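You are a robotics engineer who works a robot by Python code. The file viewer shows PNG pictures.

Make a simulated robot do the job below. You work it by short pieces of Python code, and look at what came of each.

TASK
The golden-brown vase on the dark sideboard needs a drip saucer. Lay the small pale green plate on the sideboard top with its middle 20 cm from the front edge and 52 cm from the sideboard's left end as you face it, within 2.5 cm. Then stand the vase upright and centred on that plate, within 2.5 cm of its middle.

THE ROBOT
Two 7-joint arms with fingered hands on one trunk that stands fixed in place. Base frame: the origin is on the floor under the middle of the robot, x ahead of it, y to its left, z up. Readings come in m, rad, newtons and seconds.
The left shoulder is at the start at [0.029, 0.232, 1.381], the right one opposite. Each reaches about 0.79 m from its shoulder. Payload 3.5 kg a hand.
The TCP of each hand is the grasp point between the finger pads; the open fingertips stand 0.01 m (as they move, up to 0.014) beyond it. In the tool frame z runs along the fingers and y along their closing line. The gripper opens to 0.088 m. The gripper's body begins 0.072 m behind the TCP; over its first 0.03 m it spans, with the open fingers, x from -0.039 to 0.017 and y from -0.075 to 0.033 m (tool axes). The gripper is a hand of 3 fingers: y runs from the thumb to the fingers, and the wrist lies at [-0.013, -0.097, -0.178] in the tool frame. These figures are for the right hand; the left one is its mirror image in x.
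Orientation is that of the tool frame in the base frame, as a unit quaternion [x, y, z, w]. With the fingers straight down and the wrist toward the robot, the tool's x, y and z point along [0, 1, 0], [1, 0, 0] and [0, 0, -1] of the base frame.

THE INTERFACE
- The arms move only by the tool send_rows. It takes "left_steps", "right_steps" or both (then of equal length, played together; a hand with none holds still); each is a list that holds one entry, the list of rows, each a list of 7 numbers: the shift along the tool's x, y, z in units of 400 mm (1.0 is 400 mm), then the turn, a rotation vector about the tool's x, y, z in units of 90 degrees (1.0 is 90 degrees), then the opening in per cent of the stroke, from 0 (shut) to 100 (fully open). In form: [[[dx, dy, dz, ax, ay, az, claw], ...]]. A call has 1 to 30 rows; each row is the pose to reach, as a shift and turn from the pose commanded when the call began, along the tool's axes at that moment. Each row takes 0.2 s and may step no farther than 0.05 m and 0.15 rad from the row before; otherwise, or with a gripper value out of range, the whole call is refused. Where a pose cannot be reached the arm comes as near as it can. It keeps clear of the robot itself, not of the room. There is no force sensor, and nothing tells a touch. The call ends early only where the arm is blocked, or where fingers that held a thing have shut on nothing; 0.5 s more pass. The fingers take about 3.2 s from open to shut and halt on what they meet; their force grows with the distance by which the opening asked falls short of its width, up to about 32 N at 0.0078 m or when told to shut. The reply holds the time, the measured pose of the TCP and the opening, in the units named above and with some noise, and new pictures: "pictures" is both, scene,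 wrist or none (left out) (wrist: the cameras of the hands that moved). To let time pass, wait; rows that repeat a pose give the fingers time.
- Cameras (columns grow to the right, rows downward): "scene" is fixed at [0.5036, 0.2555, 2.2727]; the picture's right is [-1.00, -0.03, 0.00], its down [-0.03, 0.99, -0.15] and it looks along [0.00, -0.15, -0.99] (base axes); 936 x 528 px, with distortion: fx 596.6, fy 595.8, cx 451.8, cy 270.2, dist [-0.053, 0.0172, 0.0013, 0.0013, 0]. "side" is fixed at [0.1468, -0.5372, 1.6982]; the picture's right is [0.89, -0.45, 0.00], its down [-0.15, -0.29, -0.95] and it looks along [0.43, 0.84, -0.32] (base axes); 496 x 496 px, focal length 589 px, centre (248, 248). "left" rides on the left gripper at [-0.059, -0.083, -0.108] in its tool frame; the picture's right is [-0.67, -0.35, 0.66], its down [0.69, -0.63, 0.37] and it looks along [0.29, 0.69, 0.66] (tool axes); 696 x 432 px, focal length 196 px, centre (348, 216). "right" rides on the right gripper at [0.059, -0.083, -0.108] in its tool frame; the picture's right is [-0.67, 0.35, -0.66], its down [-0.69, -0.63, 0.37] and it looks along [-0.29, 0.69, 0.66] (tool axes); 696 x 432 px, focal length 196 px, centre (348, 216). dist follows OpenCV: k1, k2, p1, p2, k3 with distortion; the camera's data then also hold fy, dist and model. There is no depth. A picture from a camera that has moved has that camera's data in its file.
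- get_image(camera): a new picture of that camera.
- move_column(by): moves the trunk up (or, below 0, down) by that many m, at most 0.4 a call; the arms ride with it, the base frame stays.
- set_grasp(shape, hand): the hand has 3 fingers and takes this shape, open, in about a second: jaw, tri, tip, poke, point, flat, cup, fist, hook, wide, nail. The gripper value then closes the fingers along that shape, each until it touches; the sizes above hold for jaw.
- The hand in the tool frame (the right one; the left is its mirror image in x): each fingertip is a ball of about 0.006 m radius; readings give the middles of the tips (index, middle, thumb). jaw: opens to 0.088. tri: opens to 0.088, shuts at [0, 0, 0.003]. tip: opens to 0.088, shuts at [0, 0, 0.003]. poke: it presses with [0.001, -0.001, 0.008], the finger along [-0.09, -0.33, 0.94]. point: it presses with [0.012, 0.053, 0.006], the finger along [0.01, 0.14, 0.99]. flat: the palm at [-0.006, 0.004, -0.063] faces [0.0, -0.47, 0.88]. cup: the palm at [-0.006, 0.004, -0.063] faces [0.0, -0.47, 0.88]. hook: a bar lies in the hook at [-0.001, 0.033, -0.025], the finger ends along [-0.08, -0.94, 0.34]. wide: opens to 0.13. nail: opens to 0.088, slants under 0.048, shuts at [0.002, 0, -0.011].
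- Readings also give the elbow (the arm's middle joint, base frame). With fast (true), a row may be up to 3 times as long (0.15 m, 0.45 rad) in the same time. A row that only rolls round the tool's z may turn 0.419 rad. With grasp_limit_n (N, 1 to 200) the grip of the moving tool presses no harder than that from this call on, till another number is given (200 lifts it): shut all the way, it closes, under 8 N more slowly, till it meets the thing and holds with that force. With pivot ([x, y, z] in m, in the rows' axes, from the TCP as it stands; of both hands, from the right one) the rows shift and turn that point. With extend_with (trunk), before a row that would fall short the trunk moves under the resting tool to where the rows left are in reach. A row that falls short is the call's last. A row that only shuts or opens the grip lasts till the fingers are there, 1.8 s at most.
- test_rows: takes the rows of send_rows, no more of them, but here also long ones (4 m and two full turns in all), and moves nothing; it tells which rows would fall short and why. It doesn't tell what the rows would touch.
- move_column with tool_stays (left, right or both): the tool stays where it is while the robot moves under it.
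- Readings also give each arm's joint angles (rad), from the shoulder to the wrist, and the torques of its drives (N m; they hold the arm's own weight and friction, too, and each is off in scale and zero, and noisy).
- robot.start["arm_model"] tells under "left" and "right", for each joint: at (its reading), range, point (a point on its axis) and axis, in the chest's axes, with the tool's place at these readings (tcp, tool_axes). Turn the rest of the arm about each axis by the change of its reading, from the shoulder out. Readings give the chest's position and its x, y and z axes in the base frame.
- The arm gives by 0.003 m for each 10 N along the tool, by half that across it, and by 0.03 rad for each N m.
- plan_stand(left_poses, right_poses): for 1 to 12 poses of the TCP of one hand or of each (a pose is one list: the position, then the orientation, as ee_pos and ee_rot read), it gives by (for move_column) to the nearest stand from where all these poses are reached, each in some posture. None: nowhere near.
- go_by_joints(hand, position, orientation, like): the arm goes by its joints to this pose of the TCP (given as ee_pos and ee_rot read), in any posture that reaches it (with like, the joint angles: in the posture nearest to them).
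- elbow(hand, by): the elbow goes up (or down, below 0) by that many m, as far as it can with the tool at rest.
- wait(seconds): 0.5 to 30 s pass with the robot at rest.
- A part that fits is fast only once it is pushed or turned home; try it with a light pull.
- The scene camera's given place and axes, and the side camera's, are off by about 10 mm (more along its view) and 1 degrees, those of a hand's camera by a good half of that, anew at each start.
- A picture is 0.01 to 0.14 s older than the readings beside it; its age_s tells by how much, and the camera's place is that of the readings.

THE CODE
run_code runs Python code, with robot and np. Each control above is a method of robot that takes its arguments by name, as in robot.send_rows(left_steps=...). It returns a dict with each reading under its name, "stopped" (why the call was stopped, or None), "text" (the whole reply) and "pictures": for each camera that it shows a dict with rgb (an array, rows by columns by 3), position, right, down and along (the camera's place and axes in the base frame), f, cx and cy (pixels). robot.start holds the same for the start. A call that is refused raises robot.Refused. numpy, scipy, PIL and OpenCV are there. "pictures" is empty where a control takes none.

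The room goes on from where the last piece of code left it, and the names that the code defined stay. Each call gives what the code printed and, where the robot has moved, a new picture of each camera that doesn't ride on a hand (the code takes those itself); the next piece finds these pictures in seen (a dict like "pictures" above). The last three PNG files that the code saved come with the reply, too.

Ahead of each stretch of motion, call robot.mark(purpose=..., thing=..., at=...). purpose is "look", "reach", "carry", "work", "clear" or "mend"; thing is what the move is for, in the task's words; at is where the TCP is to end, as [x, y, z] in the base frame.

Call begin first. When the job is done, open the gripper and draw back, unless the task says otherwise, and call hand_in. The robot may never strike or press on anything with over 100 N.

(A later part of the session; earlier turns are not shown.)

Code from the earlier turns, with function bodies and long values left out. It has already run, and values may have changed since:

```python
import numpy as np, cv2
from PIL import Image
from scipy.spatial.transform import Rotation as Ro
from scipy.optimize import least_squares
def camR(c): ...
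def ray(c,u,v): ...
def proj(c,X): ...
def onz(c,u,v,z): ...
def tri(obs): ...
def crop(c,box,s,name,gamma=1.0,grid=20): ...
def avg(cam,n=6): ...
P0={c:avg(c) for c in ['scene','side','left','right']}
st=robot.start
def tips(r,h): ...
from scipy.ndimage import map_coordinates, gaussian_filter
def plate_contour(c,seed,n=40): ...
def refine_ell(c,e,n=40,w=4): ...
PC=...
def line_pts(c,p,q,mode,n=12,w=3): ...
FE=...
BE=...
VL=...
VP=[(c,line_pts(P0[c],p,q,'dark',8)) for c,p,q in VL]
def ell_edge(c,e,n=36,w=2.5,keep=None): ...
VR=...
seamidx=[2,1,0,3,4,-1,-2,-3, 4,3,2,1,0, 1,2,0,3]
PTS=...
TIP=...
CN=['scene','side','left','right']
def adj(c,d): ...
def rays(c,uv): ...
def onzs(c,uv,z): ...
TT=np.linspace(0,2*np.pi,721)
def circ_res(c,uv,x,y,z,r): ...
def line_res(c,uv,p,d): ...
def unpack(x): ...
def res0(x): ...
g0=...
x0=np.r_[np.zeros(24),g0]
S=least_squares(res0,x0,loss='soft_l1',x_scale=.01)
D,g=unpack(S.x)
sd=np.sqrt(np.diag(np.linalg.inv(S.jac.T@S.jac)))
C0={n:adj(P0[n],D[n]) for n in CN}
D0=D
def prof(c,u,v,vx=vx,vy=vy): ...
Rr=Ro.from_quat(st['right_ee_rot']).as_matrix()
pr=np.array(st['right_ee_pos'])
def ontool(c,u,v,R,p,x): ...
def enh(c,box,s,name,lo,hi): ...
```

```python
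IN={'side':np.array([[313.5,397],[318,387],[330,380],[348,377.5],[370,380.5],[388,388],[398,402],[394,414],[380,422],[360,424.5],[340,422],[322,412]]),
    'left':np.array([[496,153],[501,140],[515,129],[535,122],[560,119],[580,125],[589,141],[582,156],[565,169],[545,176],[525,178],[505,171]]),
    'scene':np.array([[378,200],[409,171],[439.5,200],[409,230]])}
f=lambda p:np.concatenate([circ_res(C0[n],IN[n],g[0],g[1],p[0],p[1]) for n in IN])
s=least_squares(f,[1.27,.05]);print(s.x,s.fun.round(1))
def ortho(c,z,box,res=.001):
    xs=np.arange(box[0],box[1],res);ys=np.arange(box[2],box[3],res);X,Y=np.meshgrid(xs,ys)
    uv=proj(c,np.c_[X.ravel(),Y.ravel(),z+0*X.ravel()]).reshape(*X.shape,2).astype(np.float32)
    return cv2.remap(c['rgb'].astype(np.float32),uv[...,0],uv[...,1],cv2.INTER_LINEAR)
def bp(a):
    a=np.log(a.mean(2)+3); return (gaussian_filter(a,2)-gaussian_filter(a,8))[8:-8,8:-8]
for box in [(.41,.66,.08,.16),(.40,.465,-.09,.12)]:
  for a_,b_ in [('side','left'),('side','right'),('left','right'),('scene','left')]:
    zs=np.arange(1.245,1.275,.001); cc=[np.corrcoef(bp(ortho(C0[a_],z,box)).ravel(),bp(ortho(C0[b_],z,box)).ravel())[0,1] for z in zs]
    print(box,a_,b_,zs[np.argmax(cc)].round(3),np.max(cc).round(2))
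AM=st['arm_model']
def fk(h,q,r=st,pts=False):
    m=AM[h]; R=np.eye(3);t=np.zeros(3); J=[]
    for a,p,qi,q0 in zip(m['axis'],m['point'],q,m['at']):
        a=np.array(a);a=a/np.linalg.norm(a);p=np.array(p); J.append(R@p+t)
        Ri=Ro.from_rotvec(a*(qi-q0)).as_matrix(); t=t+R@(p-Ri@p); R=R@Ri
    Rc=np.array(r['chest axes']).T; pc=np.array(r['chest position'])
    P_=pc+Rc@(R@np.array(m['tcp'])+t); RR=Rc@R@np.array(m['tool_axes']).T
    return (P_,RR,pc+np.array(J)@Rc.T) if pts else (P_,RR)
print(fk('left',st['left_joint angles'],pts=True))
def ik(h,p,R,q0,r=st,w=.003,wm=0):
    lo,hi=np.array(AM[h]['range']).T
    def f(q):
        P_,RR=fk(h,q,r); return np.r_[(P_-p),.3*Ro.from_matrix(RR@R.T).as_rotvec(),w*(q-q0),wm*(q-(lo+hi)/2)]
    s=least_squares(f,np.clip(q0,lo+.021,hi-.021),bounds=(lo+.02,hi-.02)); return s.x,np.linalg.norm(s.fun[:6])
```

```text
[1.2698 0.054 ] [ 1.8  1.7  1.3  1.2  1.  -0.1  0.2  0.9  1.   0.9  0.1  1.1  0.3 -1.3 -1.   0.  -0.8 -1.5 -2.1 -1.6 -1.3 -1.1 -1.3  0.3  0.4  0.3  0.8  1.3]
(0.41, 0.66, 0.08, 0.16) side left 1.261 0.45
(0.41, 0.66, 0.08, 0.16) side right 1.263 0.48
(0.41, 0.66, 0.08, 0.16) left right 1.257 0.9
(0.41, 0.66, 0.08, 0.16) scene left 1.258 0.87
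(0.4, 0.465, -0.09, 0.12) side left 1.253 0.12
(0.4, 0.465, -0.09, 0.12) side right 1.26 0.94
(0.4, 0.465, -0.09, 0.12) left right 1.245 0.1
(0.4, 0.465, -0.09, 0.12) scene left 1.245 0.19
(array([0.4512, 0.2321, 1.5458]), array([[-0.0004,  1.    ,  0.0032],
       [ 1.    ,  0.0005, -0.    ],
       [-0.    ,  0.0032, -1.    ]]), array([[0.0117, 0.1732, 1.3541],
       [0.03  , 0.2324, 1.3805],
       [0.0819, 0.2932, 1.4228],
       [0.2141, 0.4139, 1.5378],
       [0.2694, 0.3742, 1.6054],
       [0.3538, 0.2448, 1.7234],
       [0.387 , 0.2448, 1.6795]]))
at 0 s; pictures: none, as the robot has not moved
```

```python
from scipy.spatial.transform import Slerp
ZT=1.2595; PL=np.array([.5614,-.0203]); TG=np.array([.591,.0735]); VA=np.array([.6361,.2818])
def Rplate(a,tilt):
    a,t=np.radians([a,tilt]); h=np.array([np.cos(a),np.sin(a),0]);k=np.array([0,0,1.])
    z=np.cos(t)*h-np.sin(t)*k; y=-np.sin(t)*h-np.cos(t)*k; return np.stack([np.cross(y,z),y,z],1)
def Rvase(a,tilt=0,h_='left'):
    a,t=np.radians([a,tilt]); h=np.array([np.cos(a),np.sin(a),0]);k=np.array([0,0,1.])
    z=np.cos(t)*h-np.sin(t)*k; y=np.cross(k,h)*(1 if h_=='left' else -1); return np.stack([np.cross(y,z),y,z],1)
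def hv(a): return np.array([np.cos(np.radians(a)),np.sin(np.radians(a))])
rng=np.random.default_rng(0)
def follow(h,p0,R0,p1,R1,q,n=14,long=False):
    rv=Ro.from_matrix(R1@R0.T).as_rotvec()
    if long: rv=rv*(1-2*np.pi/np.linalg.norm(rv))
    em=0
    for s in np.linspace(0,1,n)[1:]:
        q,e=ik(h,p0+s*(p1-p0),Ro.from_rotvec(rv*s).as_matrix()@R0,q); em=max(em,e)
    return q,em,e,np.degrees(np.linalg.norm(rv))
for h in ['left','right']:
    p0=np.array(st[h+'_ee_pos']);R0=Ro.from_quat(st[h+'_ee_rot']).as_matrix()
    for a in ([-60,-40,-20,0] if h=='left' else [60,40,20,0]):
        p1=np.r_[PL-.075*hv(a),1.283]
        q,em,e,ang=follow(h,p0,R0,p1,Rplate(a,30),np.array(st[h+'_joint angles']))
        print(h,a,q.round(2),round(em,4),round(e,4),round(ang),fk(h,q,pts=True)[2][[3,5]].round(3).tolist())
        if h=='left':
            p2=np.r_[TG-.075*hv(a),1.31]
            q,em,e,ang=follow(h,p1,Rplate(a,30),p2,Rplate(a,5),q); print('    carry',q.round(2),round(em,4),fk(h,q,pts=True)[2][[3,5]].round(3).tolist())
            p3=np.r_[VA+.012*hv(-35),1.538]
            q,em,e,ang=follow(h,p2,Rplate(a,5),p3,Rvase(-35),q); print('    vase',q.round(2),round(em,4),fk(h,q,pts=True)[2][[3,5]].round(3).tolist())
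```

```text
left -60 [ 2.23  0.79 -2.2   1.6   2.75 -0.83  2.98] 0.0 0.0 129 [[0.258, 0.3, 1.569], [0.46, 0.13, 1.456]]
    carry [ 1.92  1.22 -1.96  1.69  2.74 -0.6   2.51] 0.0 [[0.226, 0.428, 1.502], [0.458, 0.278, 1.422]]
    vase [ 1.31  1.17 -0.73  1.62  0.77 -1.04  2.83] 0.0294 [[0.239, 0.454, 1.4], [0.445, 0.298, 1.525]]
left -40 [ 2.45  0.66 -2.5   1.86  2.84 -0.33  2.98] 0.0522 0.0522 145 [[0.227, 0.256, 1.611], [0.406, 0.126, 1.428]]
    carry [ 2.4   0.98 -2.53  1.97  2.61 -0.01  2.87] 0.0439 [[0.208, 0.35, 1.596], [0.396, 0.22, 1.422]]
    vase [ 1.16  0.99 -0.42  1.61  0.76 -1.16  2.63] 0.0577 [[0.26, 0.433, 1.352], [0.445, 0.298, 1.525]]
left -20 [ 2.44  0.64 -2.55  2.02  2.84  0.04  2.98] 0.1277 0.1277 163 [[0.23, 0.251, 1.609], [0.374, 0.135, 1.39]]
    carry [ 2.4   0.83 -2.55  2.    2.84  0.25  2.83] 0.1204 [[0.226, 0.308, 1.6], [0.389, 0.183, 1.399]]
    vase [ 2.41  1.13 -2.55  1.6   2.84  0.61  0.86] 0.1043 [[0.187, 0.391, 1.586], [0.452, 0.321, 1.501]]
left 0 [ 2.38  0.61 -2.55  2.16  2.84  0.46  2.98] 0.2029 0.2029 180 [[0.244, 0.247, 1.595], [0.338, 0.139, 1.346]]
    carry [ 2.31  0.71 -2.55  2.23  2.84  1.    2.64] 0.1965 [[0.252, 0.279, 1.581], [0.323, 0.163, 1.328]]
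    vase [ 2.41  1.13 -2.55  1.6   2.84  0.61  0.86] 0.1416 [[0.187, 0.391, 1.586], [0.452, 0.321, 1.501]]
right 60 [ 1.38  0.91 -0.96  1.64 -2.04  1.71 -0.55] 0.0 0.0 129 [[0.291, -0.391, 1.383], [0.46, -0.17, 1.456]]
right 40 [ 1.36  0.84 -0.9   1.81 -2.31  1.84 -0.07] 0.0 0.0 145 [[0.299, -0.375, 1.37], [0.415, -0.127, 1.456]]
right 20 [ 1.39  0.69 -0.9   1.84 -2.59  2.08  0.29] 0.0 0.0 163 [[0.318, -0.333, 1.364], [0.387, -0.07, 1.456]]
right 0 [ 1.46  0.5  -0.94  1.73 -2.84  2.32  0.52] 0.0 0.0 180 [[0.331, -0.276, 1.366], [0.381, -0.008, 1.456]]
at 0 s; pictures: none, as the robot has not moved
```

```python
h='left';p0=np.array(st[h+'_ee_pos']);R0=Ro.from_quat(st[h+'_ee_rot']).as_matrix()
for a in [-60,-45,-30,-15,0]:
  for t in [0,10]:
    p1=np.r_[VA-.09*hv(a),1.538]
    q,em,e,ang=follow(h,p0,R0,p1,Rvase(a,t),np.array(st[h+'_joint angles'])); print(a,t,'pre',q.round(2),round(em,4),round(ang))
    p2=np.r_[VA+.012*hv(a),1.538]
    q,em,e,ang=follow(h,p1,Rvase(a,t),p2,Rvase(a,t),q,6); print('    at',q.round(2),round(em,4),fk(h,q,pts=True)[2][[3,5]].round(3).tolist())
    p3=np.r_[TG+.012*hv(a-20),1.56]
    q,em,e,ang=follow(h,p2,Rvase(a,t),p3,Rvase(a-20,t),q,8); print('    to',q.round(2),round(em,4),fk(h,q,pts=True)[2][[3,5]].round(3).tolist())
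print('purple',tri([(C0['side'],486,258),(C0['right'],462,185)]))
print('pink',tri([(C0['side'],490,120),(C0['right'],540,135)]))
h='right';p0=np.array(st[h+'_ee_pos']);R0=Ro.from_quat(st[h+'_ee_rot']).as_matrix()
for a in [30,40,50]:
    p1=np.r_[PL-.10*hv(a),1.30]
    q,em,e,ang=follow(h,p0,R0,p1,Rplate(a,30),np.array(st[h+'_joint angles'])); print(a,q.round(2),em,fk(h,q,pts=True)[2][3:].round(3).tolist())
    p2=np.r_[PL-.077*hv(a),1.30]
    q,em,e,ang=follow(h,p1,Rplate(a,30),p2,Rplate(a,5),q); print('   ',q.round(2),em,fk(h,q,pts=True)[2][3:].round(3).tolist())
    p3=np.r_[TG-.077*hv(a),1.30]
    q,em,e,ang=follow(h,p2,Rplate(a,5),p3,Rplate(a,5),q); print('   ',q.round(2),em,fk(h,q,pts=True)[2][3:].round(3).tolist())
```

```text
-60 0 pre [ 1.04  1.41 -0.48  1.44  1.98 -0.58  1.48] 0.0 94
    at [ 1.26  1.21 -0.67  1.4   1.55 -0.55  1.82] 0.0 [[0.228, 0.464, 1.396], [0.469, 0.377, 1.525]]
    to [ 1.44  0.93 -0.75  1.49  1.5  -0.61  1.96] 0.0 [[0.287, 0.394, 1.407], [0.467, 0.22, 1.547]]
-60 10 pre [ 1.16  1.41 -0.54  1.38  1.99 -0.81  1.49] 0.0 84
    at [ 1.35  1.2  -0.69  1.33  1.67 -0.78  1.73] 0.0 [[0.234, 0.456, 1.413], [0.47, 0.377, 1.556]]
    to [ 1.52  0.93 -0.76  1.43  1.66 -0.81  1.84] 0.0 [[0.288, 0.386, 1.427], [0.467, 0.22, 1.578]]
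-45 0 pre [ 1.01  1.51 -0.49  1.76  1.11 -0.67  2.48] 0.0 98
    at [ 1.23  1.16 -0.6   1.56  0.94 -0.83  2.5 ] 0.0 [[0.235, 0.459, 1.384], [0.45, 0.331, 1.525]]
    to [ 1.42  0.88 -0.68  1.64  0.99 -0.92  2.55] 0.0 [[0.294, 0.384, 1.396], [0.433, 0.183, 1.547]]
-45 10 pre [ 1.19  1.54 -0.64  1.7   1.38 -0.82  2.27] 0.0 90
    at [ 1.37  1.2  -0.73  1.5   1.18 -0.94  2.35] 0.0 [[0.233, 0.456, 1.417], [0.451, 0.33, 1.556]]
    to [ 1.54  0.92 -0.78  1.58  1.22 -1.01  2.41] 0.0 [[0.289, 0.383, 1.432], [0.433, 0.182, 1.578]]
-30 0 pre [ 1.09  1.45 -0.53  1.96  0.88 -1.2   2.98] 0.0 104
    at [ 1.29  1.1  -0.67  1.63  0.73 -1.2   2.88] 0.0 [[0.25, 0.443, 1.389], [0.444, 0.281, 1.525]]
    to [ 1.47  0.82 -0.73  1.71  0.8  -1.29  2.92] 0.0 [[0.304, 0.363, 1.403], [0.41, 0.138, 1.547]]
-30 10 pre [ 1.32  1.51 -0.73  1.9   1.12 -1.25  2.84] 0.0 97
    at [ 1.45  1.16 -0.83  1.58  0.97 -1.26  2.77] 0.0 [[0.245, 0.442, 1.428], [0.444, 0.281, 1.556]]
    to [ 1.62  0.88 -0.86  1.65  1.05 -1.33  2.82] 0.0 [[0.295, 0.365, 1.446], [0.411, 0.138, 1.578]]
-15 0 pre [ 1.05  0.94 -0.23  2.02  0.76 -1.93  2.98] 0.0001 112
    at [ 1.23  0.82 -0.44  1.61  0.53 -1.62  2.91] 0.0 [[0.291, 0.389, 1.346], [0.451, 0.231, 1.525]]
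    to [ 1.4   0.53 -0.52  1.68  0.62 -1.74  2.95] 0.0 [[0.328, 0.295, 1.36], [0.4, 0.089, 1.547]]
-15 10 pre [ 1.15  0.99 -0.27  1.96  1.01 -2.1   2.98] 0.0001 105
    at [ 1.33  0.85 -0.48  1.55  0.75 -1.76  2.84] 0.0 [[0.294, 0.387, 1.374], [0.451, 0.231, 1.556]]
    to [ 1.49  0.56 -0.55  1.62  0.85 -1.87  2.9 ] 0.0 [[0.328, 0.294, 1.391], [0.4, 0.089, 1.578]]
0 0 pre [ 1.13  0.59 -0.23  1.95  0.46 -2.29  2.98] 0.0001 120
    at [ 1.27  0.62 -0.39  1.5   0.3  -1.88  2.98] 0.0 [[0.315, 0.334, 1.335], [0.47, 0.185, 1.525]]
    to [ 1.41  0.3  -0.44  1.57  0.37 -2.    2.98] 0.0 [[0.333, 0.229, 1.343], [0.402, 0.039, 1.547]]
0 10 pre [ 1.21  0.55 -0.18  1.89  0.67 -2.51  2.98] 0.0003 114
    at [ 1.36  0.65 -0.42  1.43  0.53 -2.03  2.95] 0.0 [[0.318, 0.333, 1.363], [0.471, 0.185, 1.556]]
    to [ 1.5   0.32 -0.44  1.51  0.61 -2.16  2.98] 0.0 [[0.334, 0.228, 1.373], [0.403, 0.039, 1.578]]
purple (array([ 0.5128, -0.234 ,  1.5986]), [array([ 17.5, -75.3]), array([-26.7,  20.9])])
pink (array([ 0.5105, -0.2052,  1.703 ]), [array([ -0.8, -86.7]), array([-49.5,  31.2])])
30 [ 1.39  0.83 -0.87  1.93 -2.41  1.99  0.15] 2.1984227828341487e-05 [[0.301, -0.372, 1.378], [0.344, -0.293, 1.411], [0.377, -0.112, 1.473], [0.396, -0.101, 1.422]]
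    [ 1.13  0.84 -0.78  2.14 -2.74  1.66  0.37] 2.758137873075658e-06 [[0.282, -0.395, 1.313], [0.321, -0.313, 1.344], [0.342, -0.132, 1.412], [0.378, -0.112, 1.375]]
    [ 1.29  0.55 -0.91  1.86 -2.84  1.66  0.41] 2.013675934551002e-06 [[0.321, -0.306, 1.321], [0.357, -0.221, 1.348], [0.372, -0.038, 1.412], [0.407, -0.018, 1.375]]
40 [ 1.37  0.92 -0.88  1.89 -2.25  1.86 -0.05] 2.0692588344302392e-05 [[0.289, -0.394, 1.383], [0.341, -0.32, 1.414], [0.396, -0.143, 1.473], [0.412, -0.129, 1.422]]
    [ 1.07  0.91 -0.71  2.08 -2.5   1.47  0.17] 3.10117662038681e-06 [[0.266, -0.417, 1.308], [0.317, -0.343, 1.341], [0.365, -0.168, 1.412], [0.396, -0.142, 1.375]]
    [ 1.24  0.63 -0.85  1.84 -2.63  1.49  0.23] 2.071265362396333e-06 [[0.313, -0.332, 1.315], [0.358, -0.253, 1.344], [0.395, -0.075, 1.412], [0.426, -0.048, 1.375]]
50 [ 1.38  0.97 -0.91  1.81 -2.11  1.77 -0.29] 1.9396678853138798e-05 [[0.28, -0.406, 1.389], [0.342, -0.339, 1.418], [0.42, -0.17, 1.473], [0.433, -0.153, 1.422]]
    [ 1.04  0.96 -0.68  1.98 -2.23  1.33 -0.1 ] 3.3715776425367267e-06 [[0.255, -0.431, 1.311], [0.318, -0.365, 1.342], [0.394, -0.2, 1.412], [0.42, -0.169, 1.375]]
    [ 1.22  0.69 -0.82  1.77 -2.38  1.34 -0.01] 1.9997323251835892e-06 [[0.306, -0.351, 1.316], [0.362, -0.278, 1.344], [0.423, -0.107, 1.412], [0.45, -0.075, 1.375]]
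at 0 s; pictures: none, as the robot has not moved
```

```python
CMD={h:[np.array(st[h+'_ee_pos']),Ro.from_quat(st[h+'_ee_rot']).as_matrix(),100.] for h in ['left','right']}
def torows(h,poses):
    p0,R0,_=CMD[h]
    return [[*map(float,(R0.T@(p-p0))/.4),*map(float,Ro.from_matrix(R0.T@R).as_rotvec()/(np.pi/2)),float(np.clip(o,0,100))] for p,R,o in poses]
def ease(n,a=.25):
    t=(np.arange(n)+.5)/n; v=np.minimum(1,np.minimum(t,1-t)/a); return np.cumsum(v)/v.sum()
def bez(P_,s):
    P_=[np.array(p,float) for p in P_]
    while len(P_)>1: P_=[a+(b-a)*s for a,b in zip(P_,P_[1:])]
    return P_[0]
def seg(A,B,n,via=(),ofrac=1.,a=.25):
    rv=Ro.from_matrix(B[1]@A[1].T).as_rotvec()
    return [(bez([A[0],*via,B[0]],s),Ro.from_rotvec(rv*s).as_matrix()@A[1],A[2]+(B[2]-A[2])*min(1,(i+1)/n/ofrac)) for i,s in enumerate(ease(n,a))]
def chk(h,poses):
    L=[CMD[h]]+list(poses)
    return len(poses),round(max(np.linalg.norm(a[0]-b[0]) for a,b in zip(L,L[1:])),4),round(max(Ro.from_matrix(a[1].T@b[1]).magnitude() for a,b in zip(L,L[1:])),3)
LOG=[]
def go(pictures=None,**kw):
    hs={h:kw.pop(h) for h in ['left','right'] if h in kw}
    if pictures: kw['pictures']=pictures
    r=robot.send_rows(**{h+'_steps':[torows(h,p)] for h,p in hs.items()},**kw)
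    for h,p in hs.items():
        CMD[h]=list(p[-1])
        R=Ro.from_quat(r[h+'_ee_rot']).as_matrix()
        print(h,'t',r['time'],'stopped',r['stopped'],'pos',r[h+'_ee_pos'],'err',np.array(r[h+'_ee_pos'])-p[-1][0],'rot err',np.degrees(Ro.from_matrix(R@p[-1][1].T).as_rotvec()).round(2),'open',r[h+'_opening'])
        print('  q',r[h+'_joint angles'],'tau',r[h+'_joint torques'],'elbow',r[h+'_elbow'],'tips',r[h+'_fingertips'],'chest',r['chest position'])
    LOG.append(r); return r
AZ=35;TI=35
def tcp_for_finger(c,rad,z,R,w):
    return np.r_[c-rad*hv(AZ),z]-R@np.array([0,w/2+.006,.003])
Rg=Rplate(AZ,TI)
pre=(tcp_for_finger(PL,.106,ZT+.022,Rg,.02),Rg,23.)
path=seg(CMD['right'],pre,24,via=[pre[0]+np.r_[-.06*hv(AZ),.10]],ofrac=.8)
print(pre[0],chk('right',path))
print(robot.test_rows(right_steps=[torows('right',path)])['text'])
q=np.array(st['right_joint angles'])
for p,R,o in path[1::2]:
    q,e=ik('right',p,R,q); J=fk('right',q,pts=True)[2]; print(p.round(3),'cam',(p+R@[.059,-.083,-.108]).round(3),'wr',J[5].round(3),'el',J[3].round(3))
```

```text
[ 0.4801 -0.0772  1.2963] (24, np.float64(0.0273), 0.144)
every row is in reach
right fingertips at the last pose, as now bent (base frame): [[0.46, -0.098, 1.258], [0.453, -0.087, 1.256], [0.503, -0.062, 1.339]]
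[ 0.273 -0.086  1.613] cam [ 0.194 -0.026  1.723] wr [ 0.177 -0.099  1.792] el [ 0.133 -0.343  1.647]
[ 0.291 -0.089  1.589] cam [ 0.221 -0.027  1.705] wr [ 0.197 -0.101  1.768] el [ 0.148 -0.351  1.636]
[ 0.319 -0.092  1.55 ] cam [ 0.267 -0.031  1.675] wr [ 0.229 -0.105  1.731] el [ 0.172 -0.362  1.616]
[ 0.349 -0.095  1.506] cam [ 0.318 -0.04   1.64 ] wr [ 0.263 -0.11   1.689] el [ 0.198 -0.372  1.591]
[ 0.377 -0.096  1.465] cam [ 0.364 -0.054  1.607] wr [ 0.295 -0.114  1.65 ] el [ 0.221 -0.378  1.564]
[ 0.402 -0.096  1.428] cam [ 0.403 -0.071  1.574] wr [ 0.323 -0.118  1.613] el [ 0.242 -0.382  1.535]
[ 0.425 -0.095  1.393] cam [ 0.436 -0.091  1.541] wr [ 0.347 -0.121  1.579] el [ 0.261 -0.384  1.504]
[ 0.444 -0.092  1.362] cam [ 0.459 -0.111  1.508] wr [ 0.367 -0.122  1.547] el [ 0.276 -0.384  1.472]
[ 0.461 -0.087  1.333] cam [ 0.474 -0.129  1.475] wr [ 0.383 -0.122  1.517] el [ 0.288 -0.382  1.438]
[ 0.472 -0.082  1.312] cam [ 0.48  -0.141  1.448] wr [ 0.393 -0.121  1.494] el [ 0.295 -0.378  1.411]
[ 0.478 -0.078  1.3  ] cam [ 0.481 -0.147  1.432] wr [ 0.398 -0.119  1.482] el [ 0.299 -0.374  1.394]
[ 0.48  -0.077  1.296] cam [ 0.48  -0.149  1.426] wr [ 0.399 -0.118  1.478] el [ 0.3   -0.373  1.389]
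at 0 s; pictures: scene, side
```

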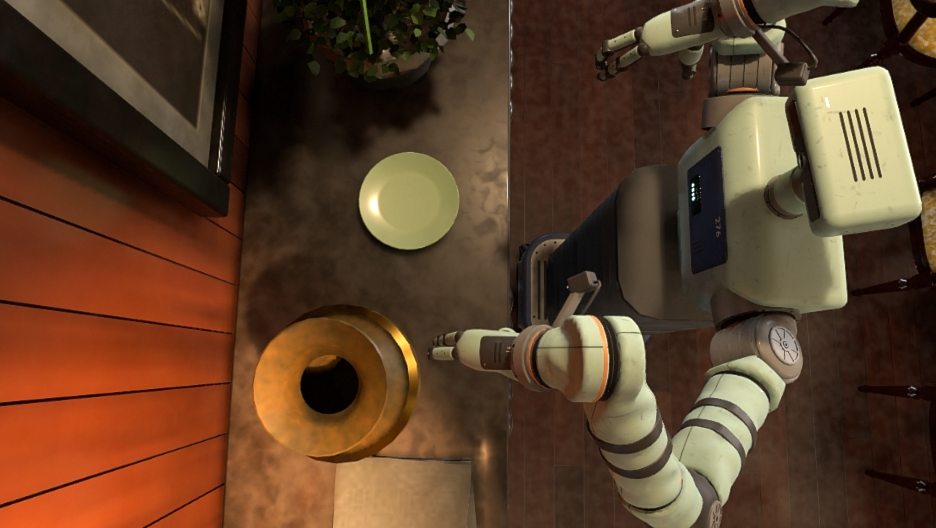

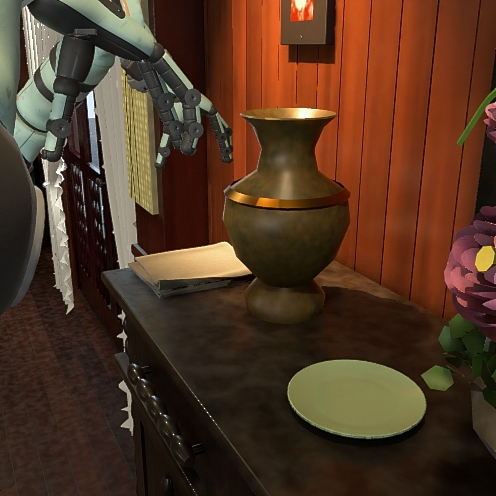

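```python
grasp=(tcp_for_finger(PL,.076,ZT+.0065,Rg,.02),Rg,23.)
robot.mark(purpose='reach',thing='small pale green plate',at=[float(v) for v in grasp[0]])
r1=go(right=path)
P1={c:avg(c) for c in CN}
C1={n:adj(P1[n],D0[n]) for n in CN}
def overlay(c,box,s,name,items,gamma=.7):
    a=crop(c,box,s,name,gamma,10 if s>4 else 20)
    for X,col in items:
        for u,v in proj(c,X): cv2.circle(a,(int((u-box[0]+.5)*s),int((v-box[1]+.5)*s)),2,col,-1)
    Image.fromarray(a).save(name)
def circ(c,z,r,n=48):
    t=np.linspace(0,2*np.pi,n,endpoint=False); return np.c_[c[0]+r*np.cos(t),c[1]+r*np.sin(t),z+0*t]
it=[(circ(PL,1.2771,.0862),(255,0,0)),(tips(r1,'right'),(255,0,255))]
overlay(C1['right'],(100,0,560,432),3,'a.png',it)
overlay(C1['left'],(456,60,696,260),6,'b.png',it)
overlay(C1['scene'],(340,40,600,270),5,'c.png',it)
```

```text
right t 5.6 stopped None pos [0.4796, -0.0792, 1.2982] err [-0.0005 -0.002   0.0019] rot err [-0.16 -0.16 -0.04] open 0.0189
  q [1.442, 0.867, -0.925, 1.859, -2.279, 1.979, 0.01] tau [11.35, 3.21, 7.76, 0.38, -0.12, -0.14, 0.03] elbow [0.2945, -0.3776, 1.3954] tips [[0.0044, 0.0159, 0.0029], [-0.0089, 0.0164, 0.0031], [0.0002, -0.0158, 0.0031]] chest [-0.0262, -0.0001, 1.3525]
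at 6 s; pictures: scene, side, a.png, b.png, c.png
```

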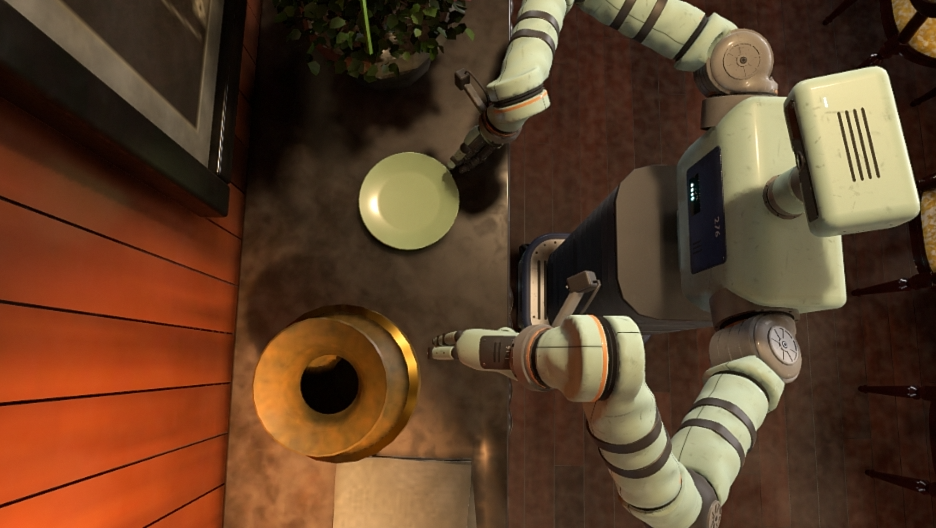

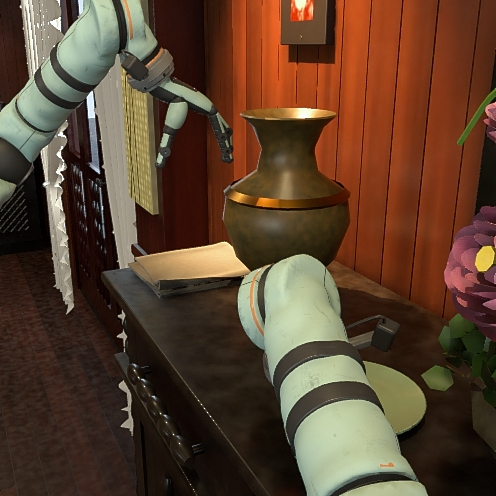

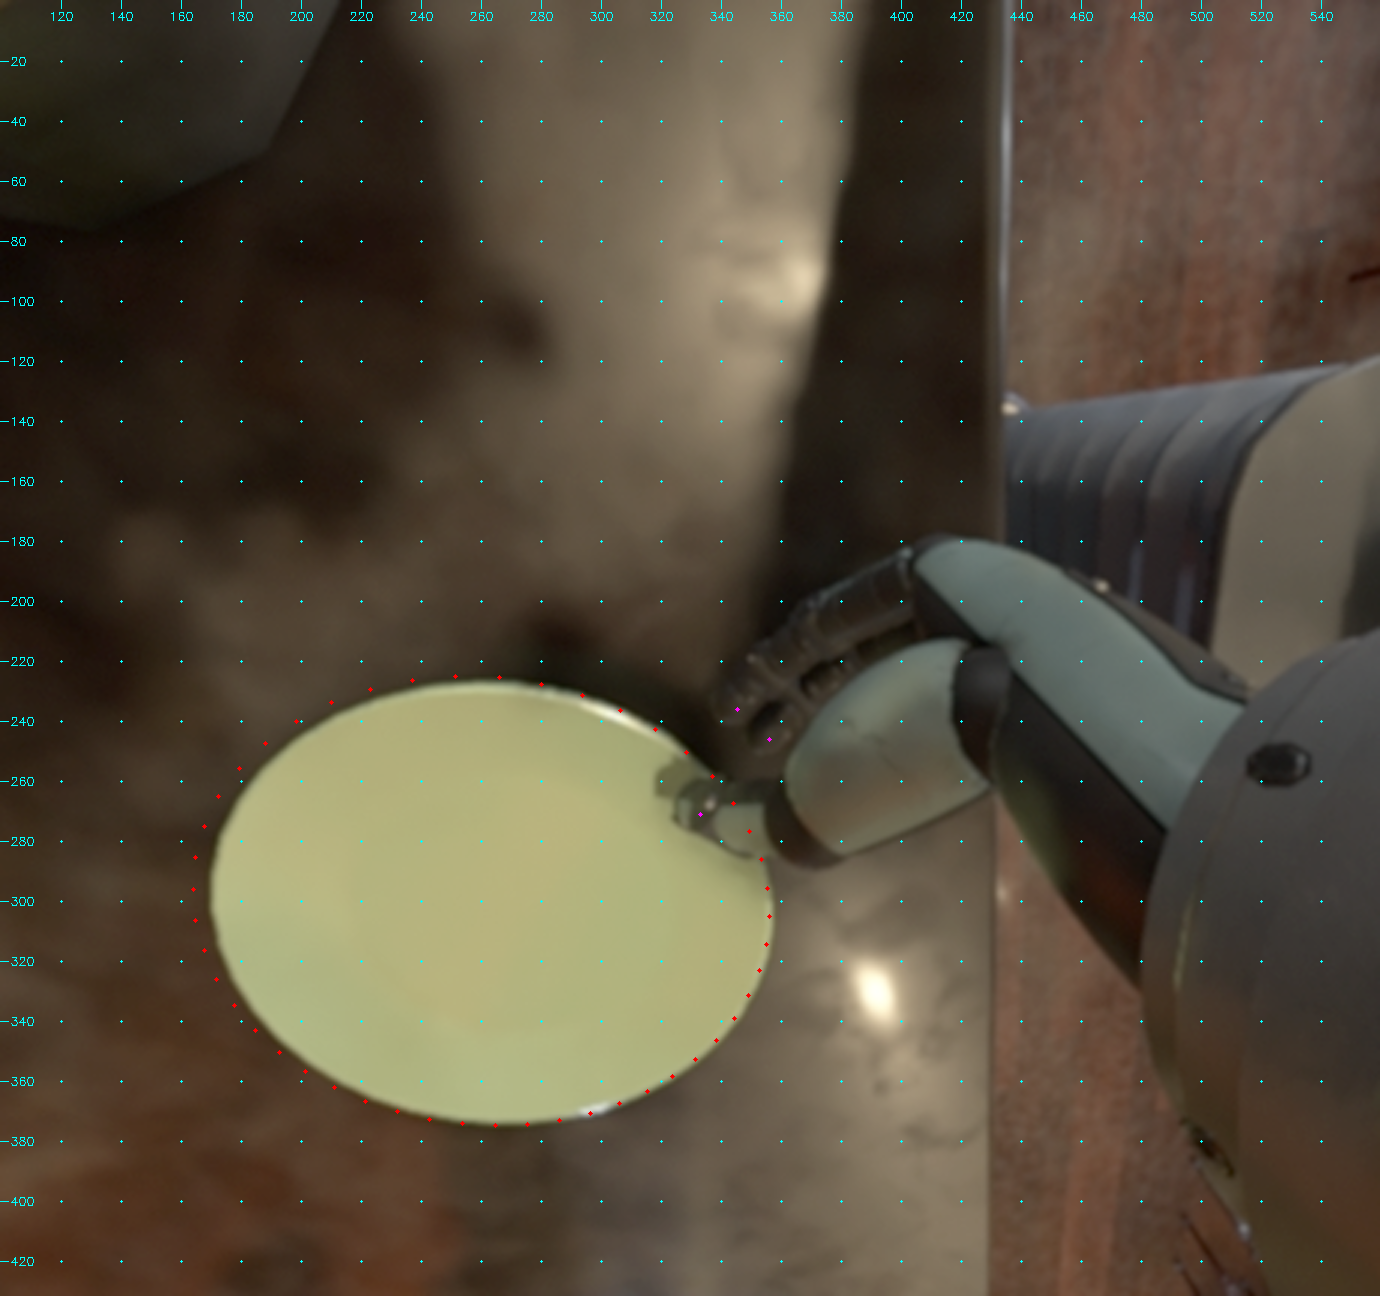

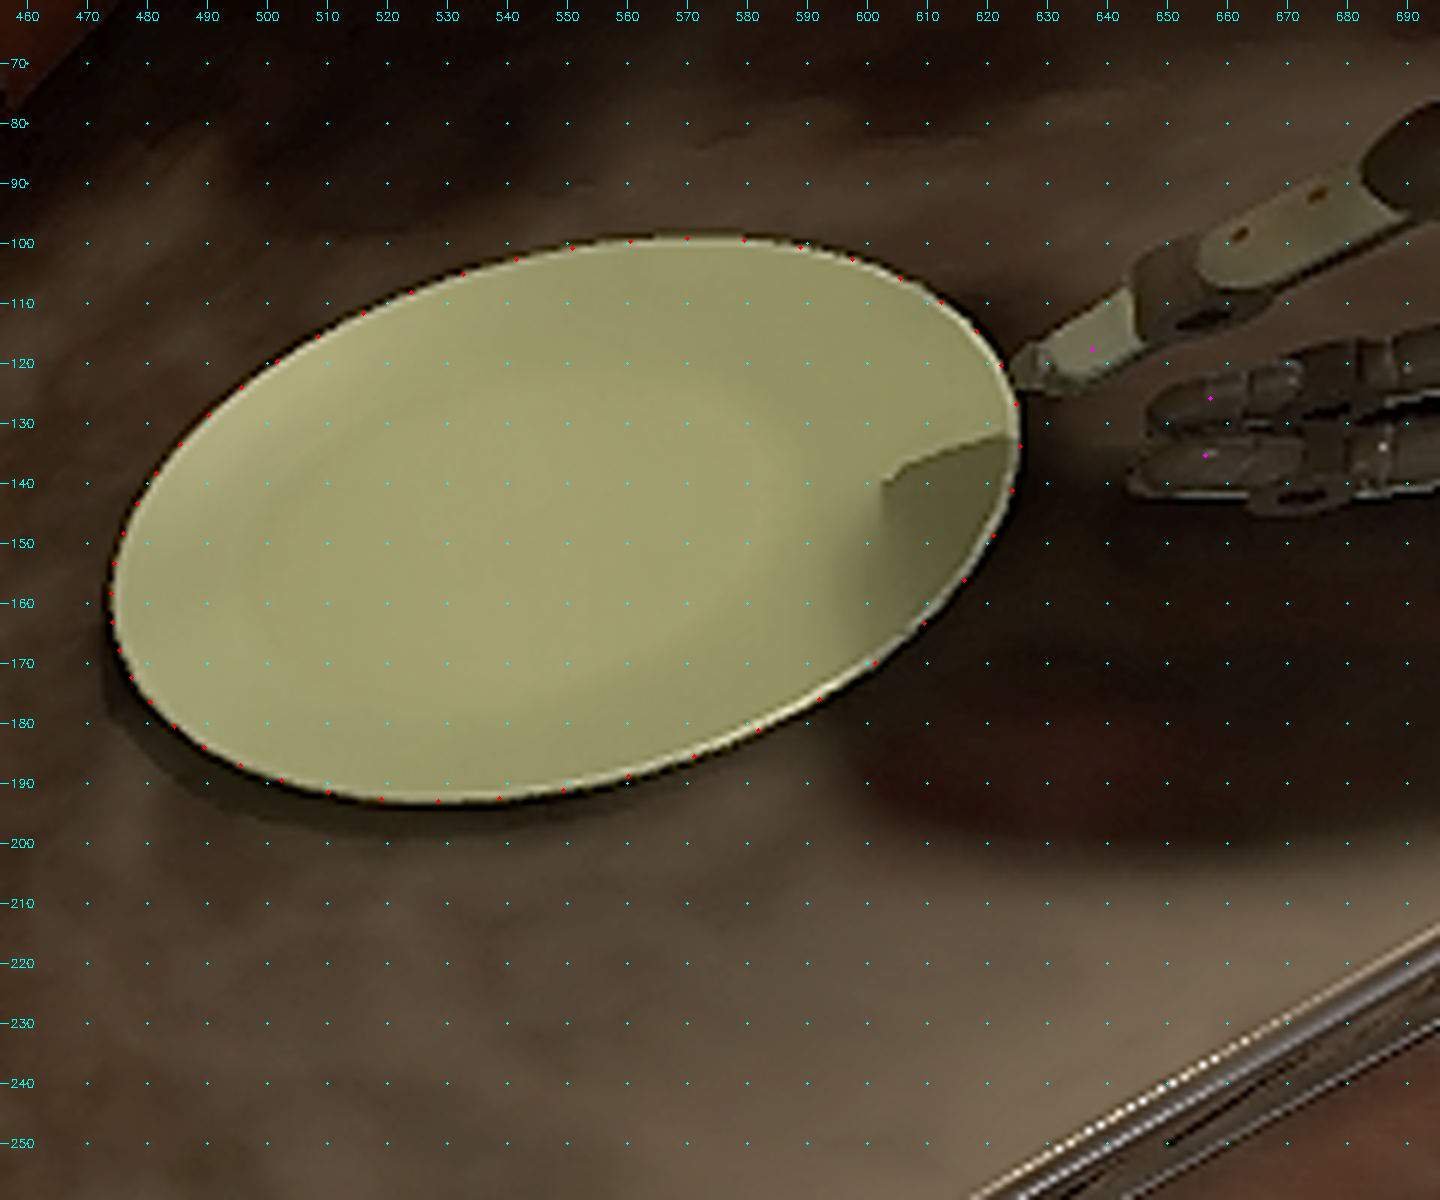

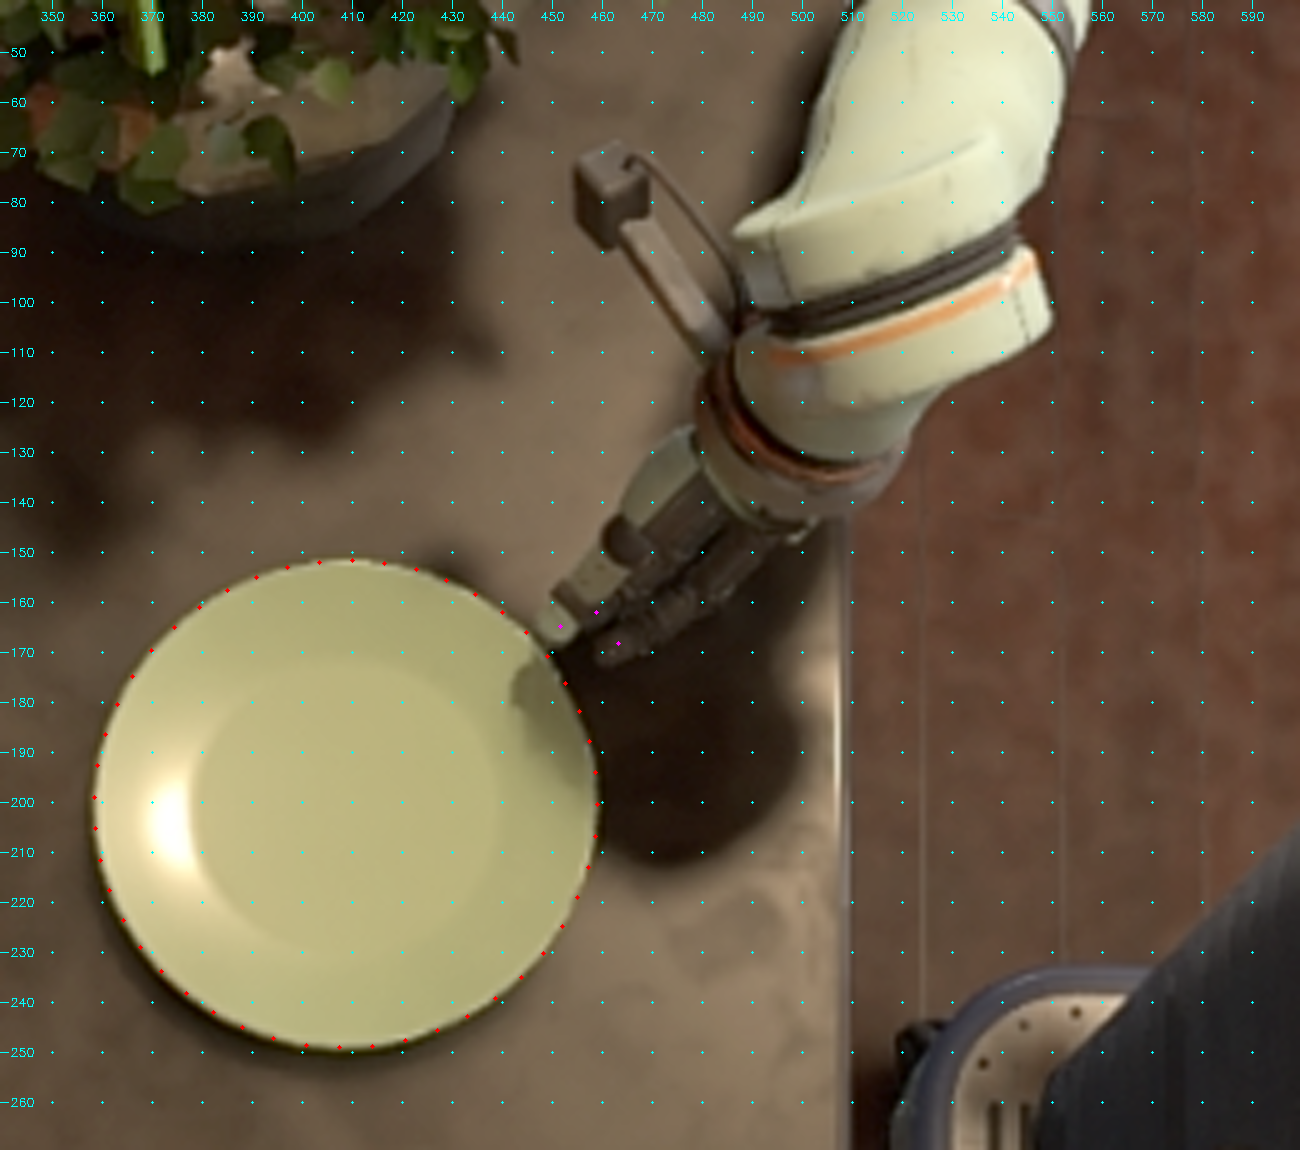

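```python
pc=refine_ell(P1['right'],((263.5,300.3),(187.5,147.5),2),48); pc1r=pc[~((pc[:,0]>315)&(pc[:,1]<292))]
pc=refine_ell(P1['left'],cv2.fitEllipse(PC['left'].astype(np.float32)),40); pc1l=pc[~((pc[:,0]>622)&(pc[:,1]<128))]
fe1=line_pts(P1['right'],(435.5,8),(434,105),'bright',6)
T1=tips(r1,'right')
TIP1=[('left',T1[0],653,128),('left',T1[1],650,137),('left',T1[2],632,120.5),('scene',T1[2],449.3,166),('scene',T1[1],461.3,169.5),('right',T1[0],345,236),('right',T1[1],354.5,244.5),('right',T1[2],331.5,269)]
def res1(x):
    r=[res0(x[:-6])]; D,g=unpack(x); C={n:adj(P1[n],D[n]) for n in CN}
    C['left']=adj(P1['left'],D['left']+np.r_[0,0,0,x[-6:-3]]); C['right']=adj(P1['right'],D['right']+np.r_[0,0,0,x[-3:]]); r.append(x[-6:]/.003)
    r.append(circ_res(C['right'],pc1r,*g[:4])/1.0); r.append(circ_res(C['left'],pc1l,*g[:4])/1.5)
    zt,xf,xb,yaw=g[8:12]; d=np.array([-np.sin(yaw),np.cos(yaw),0])
    r.append(line_res(C['right'],fe1,np.array([xf,0,zt-.0007]),d)/1.5)
    for n,X,u,v in TIP1: r.append((proj(C[n],X)[0]-[u,v])/1.2)
    return np.concatenate(r)
S1=least_squares(res1,np.r_[S.x,np.zeros(6)],loss='soft_l1',x_scale=.01)
D,g=unpack(S1.x); sd=np.sqrt(np.diag(np.linalg.inv(S1.jac.T@S1.jac)))
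print(S1.cost,len(S1.fun))
for n in CN: print(n,D[n][:3],np.degrees(D[n][3:]))
print('plate',g[:4],sd[24:28]);print('vase',g[4:8],sd[28:32]);print('zt,xf,xb,yaw,xw,y0,dy',g[8:15],sd[32:39])
for i,k in enumerate(PTS): print(k,g[15+3*i:18+3*i],sd[39+3*i:42+3*i])
print(S1.fun[528:].round(1))
crop(P1['left'],(600,70,696,170),12,'a.png',.45,10)
crop(P1['right'],(300,160,450,300),8,'b.png',.45,10)
```

```text
49.98947295413091 636
scene [ 0.0082 -0.0028  0.0108] [0.0178 0.9592 0.5967]
side [-0.0028 -0.0027  0.0125] [-0.449   0.0103  0.0746]
left [-0.0006 -0.0019  0.0047] [0.014  0.2231 0.2157]
right [ 0.0019 -0.0019 -0.0108] [-0.4597 -0.0819 -0.0285]
plate [ 0.5579 -0.0205  1.2815  0.0855] [0.0006 0.0005 0.0009 0.0003]
vase [0.6314 0.2791 1.5925 0.0745] [0.0017 0.0013 0.0011 0.0004]
zt,xf,xb,yaw,xw,y0,dy [ 1.2632  0.3884  0.8419 -0.0042  0.8516  0.1273  0.0821] [0.0013 0.0006 0.0021 0.0033 0.0018 0.0013 0.0004]
corner [0.3911 0.5904 1.2626] [0.0024 0.0042 0.0023]
book [0.4487 0.4041 1.2676] [0.0022 0.0031 0.0031]
book2 [0.4394 0.5759 1.2748] [0.0029 0.0067 0.0045]
frame [0.8058 0.0508 1.4398] [0.0058 0.0038 0.0069]
lamp [0.8344 0.6556 1.6941] [0.0089 0.0112 0.0023]
lamp2 [0.8337 0.4814 1.6952] [0.0059 0.0056 0.002 ]
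[-0.   0.2 -0.1  0.6  0.3  0.3 -0.  -0.2 -0.3 -0.3 -0.1 -0.1 -0.2 -0.   0.3  0.2  0.3  0.   0.1  0.3  0.2  0.1  0.2  0.3  0.2  0.1  0.2  0.2 -0.1 -0.1 -0.5
 -0.3 -0.2  0.   0.9  0.5  0.5  0.6  0.4  0.3  0.1  0.2  0.1 -0.3 -0.8 -0.2 -0.1  0.  -0.1 -0.  -0.1 -0.1 -0.1 -0.  -0.   0.   0.   0.2  0.3  0.3  0.1  0.1
  0.1  0.1  0.1 -0.1  0.  -0.1 -0.2 -0.2 -0.1 -0.2 -0.3 -0.3 -0.3 -0.3 -0.2 -0.1 -0.   0.  -0.2 -0.  -0.1  0.1 -0.   0.2  0.1  0.1  0.1 -0.   0.2 -0.1 -0.3
 -0.4  1.4  0.   0.9 -0.8  0.5 -0.4  0.3 -0.4 -0.7 -0.1 -0.1  0.8  0.8  0.4]
at 6 s; pictures: a.png, b.png
```

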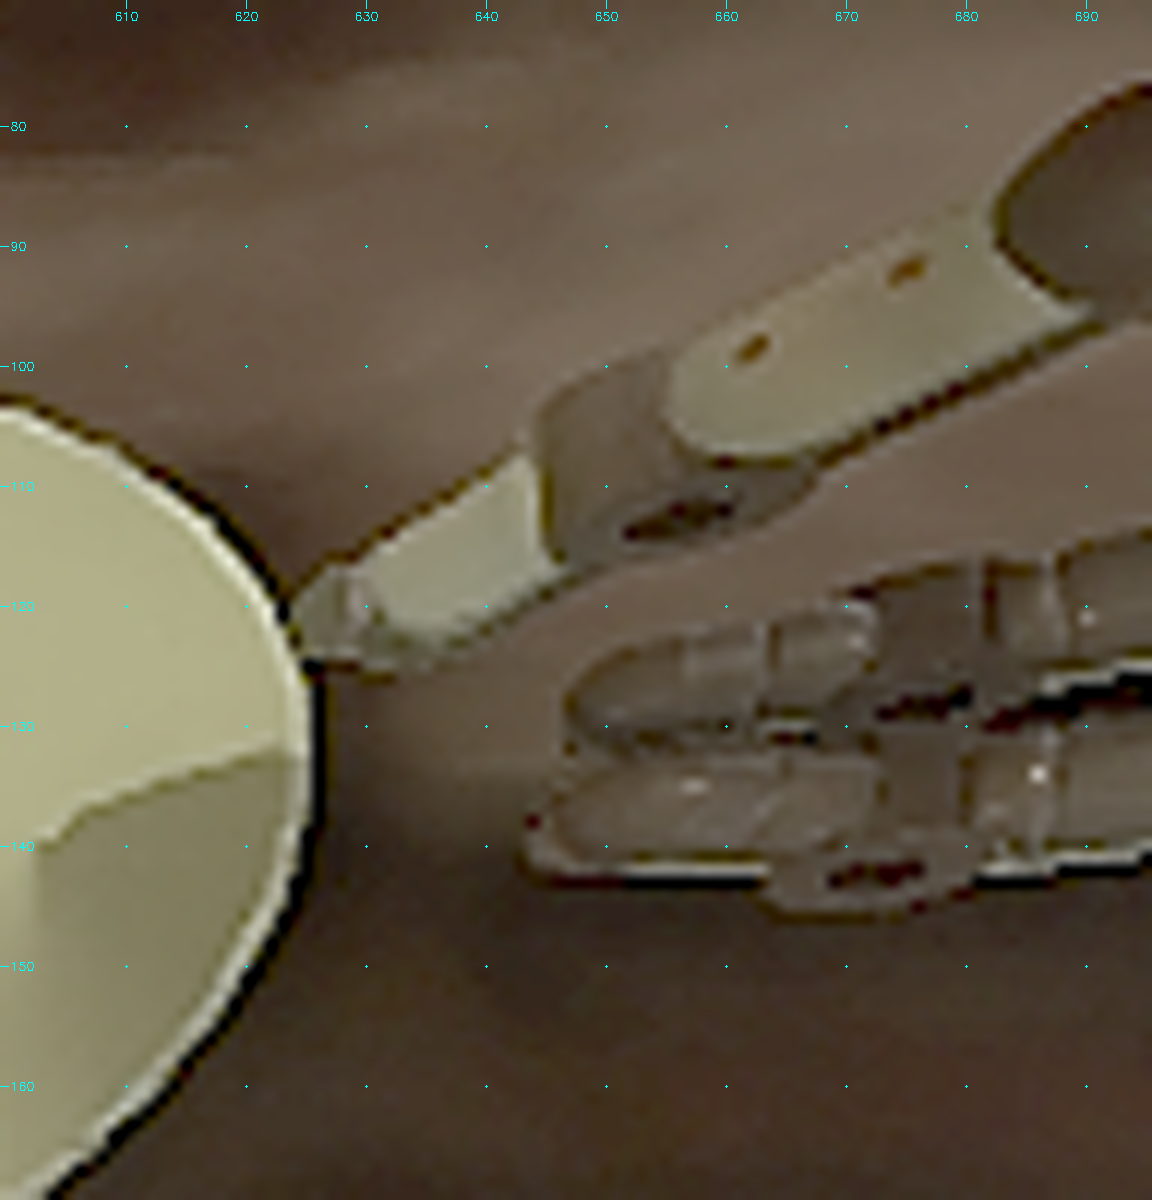

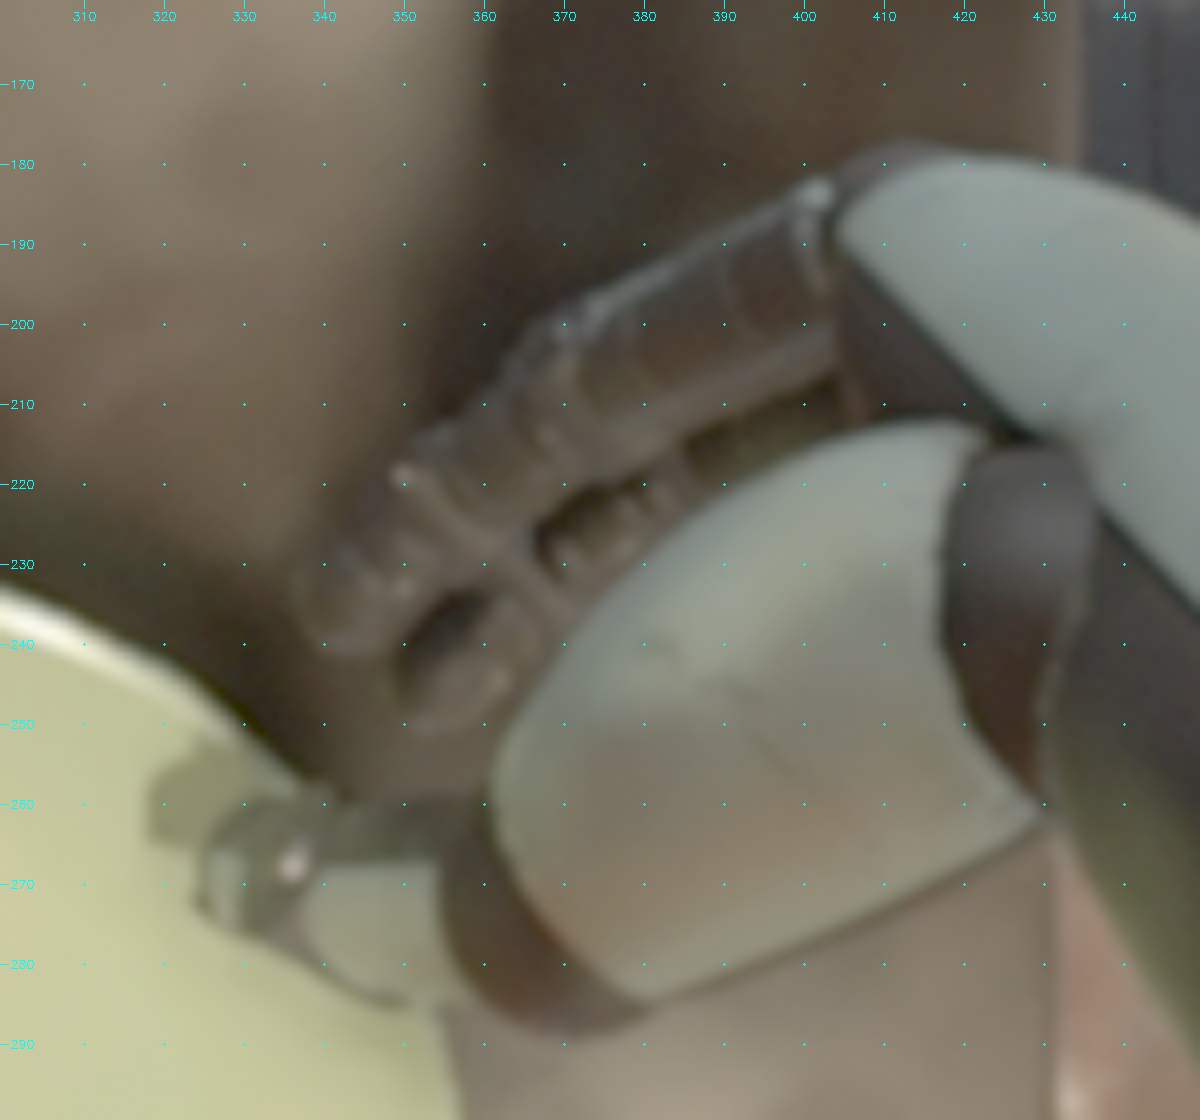

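```python
D1=D; g1=g.copy(); C1={n:adj(P1[n],D1[n]) for n in CN}
ZT=1.2632; PL=g[:2].copy(); PR=.0855; PZ=1.2815; TG=np.array([.5887,.070]); VA=g[4:6].copy()
def meas(h,n=10):
    L=[robot.get_image(camera='side') for _ in range(n)]
    return np.mean([l[h+'_ee_pos'] for l in L],0),Ro.from_quat([l[h+'_ee_rot'] for l in L]).mean().as_matrix(),np.mean([l[h+'_fingertips'] for l in L],0),np.mean([l[h+'_joint torques'] for l in L],0),np.std([l[h+'_ee_pos'] for l in L],0)
m=meas('right');print(m)
print('dip',ontool(C1['left'],672,142.5,m[1],m[0],-.017),'tip',ontool(C1['left'],650,137,m[1],m[0],-.009),'th ip',ontool(C1['left'],656,113,m[1],m[0],-.008))
# table height from texture, near views
Cs=adj(P0['side'],D1['side']);Cl=adj(P0['left'],D1['left']);Cc=adj(P0['scene'],D1['scene']);Cr=adj(P0['right'],D1['right'])
for box in [(.52,.70,.075,.13),(.65,.72,-.05,.1)]:
  for nm,c in [('side',Cs),('left',Cl),('scene',Cc),('right0',Cr)]:
    zs=np.arange(1.25,1.275,.0005); cc=[np.corrcoef(bp(ortho(C1['right'],z,box)).ravel(),bp(ortho(c,z,box)).ravel())[0,1] for z in zs]
    print(box,nm,zs[np.argmax(cc)].round(4),np.max(cc).round(2))
```

```text
Traceback (most recent call last):
  File "code14", line 7, in <module>
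    m=meas('right');print(m)
  File "code14", line 6, in meas
    return np.mean([l[h+'_ee_pos'] for l in L],0),Ro.from_quat([l[h+'_ee_rot'] for l in L]).mean().as_matrix(),np.mean([l[h+'_fingertips'] for l in L],0),np.mean([l[h+'_joint torques'] for l in L],0),np.std([l[h+'_ee_pos'] for l in L],0)
                    ~^^^^^^^^^^^^^
KeyError: 'right_ee_pos'
at 6 s; pictures: none, as the robot has not moved
```

```python
def pose(r,h): return np.array(r[h+'_ee_pos']),Ro.from_quat(r[h+'_ee_rot']).as_matrix()
m=pose(r1,'right')
print([robot.get_image(camera='right')['pictures']['right']['position'] for _ in range(3)])
for r_,P_ in [(st,P0),(r1,P1)]:
    p,R=pose(r_,'right'); print((P_['right']['position']-p)@R)
print('dip',ontool(C1['left'],672,142.5,m[1],m[0],-.017),'tip',ontool(C1['left'],650,137,m[1],m[0],-.009),'th ip',ontool(C1['left'],656,113,m[1],m[0],-.008))
Cs=adj(P0['side'],D1['side']);Cl=adj(P0['left'],D1['left']);Cc=adj(P0['scene'],D1['scene']);Cr=adj(P0['right'],D1['right'])
for box in [(.52,.70,.075,.13),(.66,.74,-.05,.1)]:
  for nm,c in [('side',Cs),('left',Cl),('scene',Cc),('right0',Cr)]:
    zs=np.arange(1.25,1.275,.0005); cc=[np.corrcoef(bp(ortho(C1['right'],z,box)).ravel(),bp(ortho(c,z,box)).ravel())[0,1] for z in zs]
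    print(box,nm,zs[np.argmax(cc)].round(4),np.max(cc).round(2))
print(T1, np.linalg.norm(T1[:,:2]-PL,axis=1))
```

```text
[array([ 0.48  , -0.1512,  1.4269]), array([ 0.48  , -0.1512,  1.4269]), array([ 0.48  , -0.1512,  1.4269])]
[ 0.0578 -0.0824 -0.1069]
[ 0.0597 -0.0818 -0.1072]
dip [-0.017   0.0273 -0.0066] tip [-0.009   0.0154  0.0041] th ip [-0.008  -0.0223 -0.016 ]
(0.52, 0.7, 0.075, 0.13) side 1.271 0.87
(0.52, 0.7, 0.075, 0.13) left 1.265 0.29
(0.52, 0.7, 0.075, 0.13) scene 1.265 0.32
(0.52, 0.7, 0.075, 0.13) right0 1.268 0.3
(0.66, 0.74, -0.05, 0.1) side 1.2615 0.53
(0.66, 0.74, -0.05, 0.1) left 1.265 0.85
(0.66, 0.74, -0.05, 0.1) scene 1.265 0.74
(0.66, 0.74, -0.05, 0.1) right0 1.2645 0.74
[[ 0.4766 -0.0867  1.2835]
 [ 0.4689 -0.0759  1.2829]
 [ 0.4892 -0.0727  1.3094]] [0.1048 0.1048 0.0863]
at 6 s; pictures: none, as the robot has not moved
```

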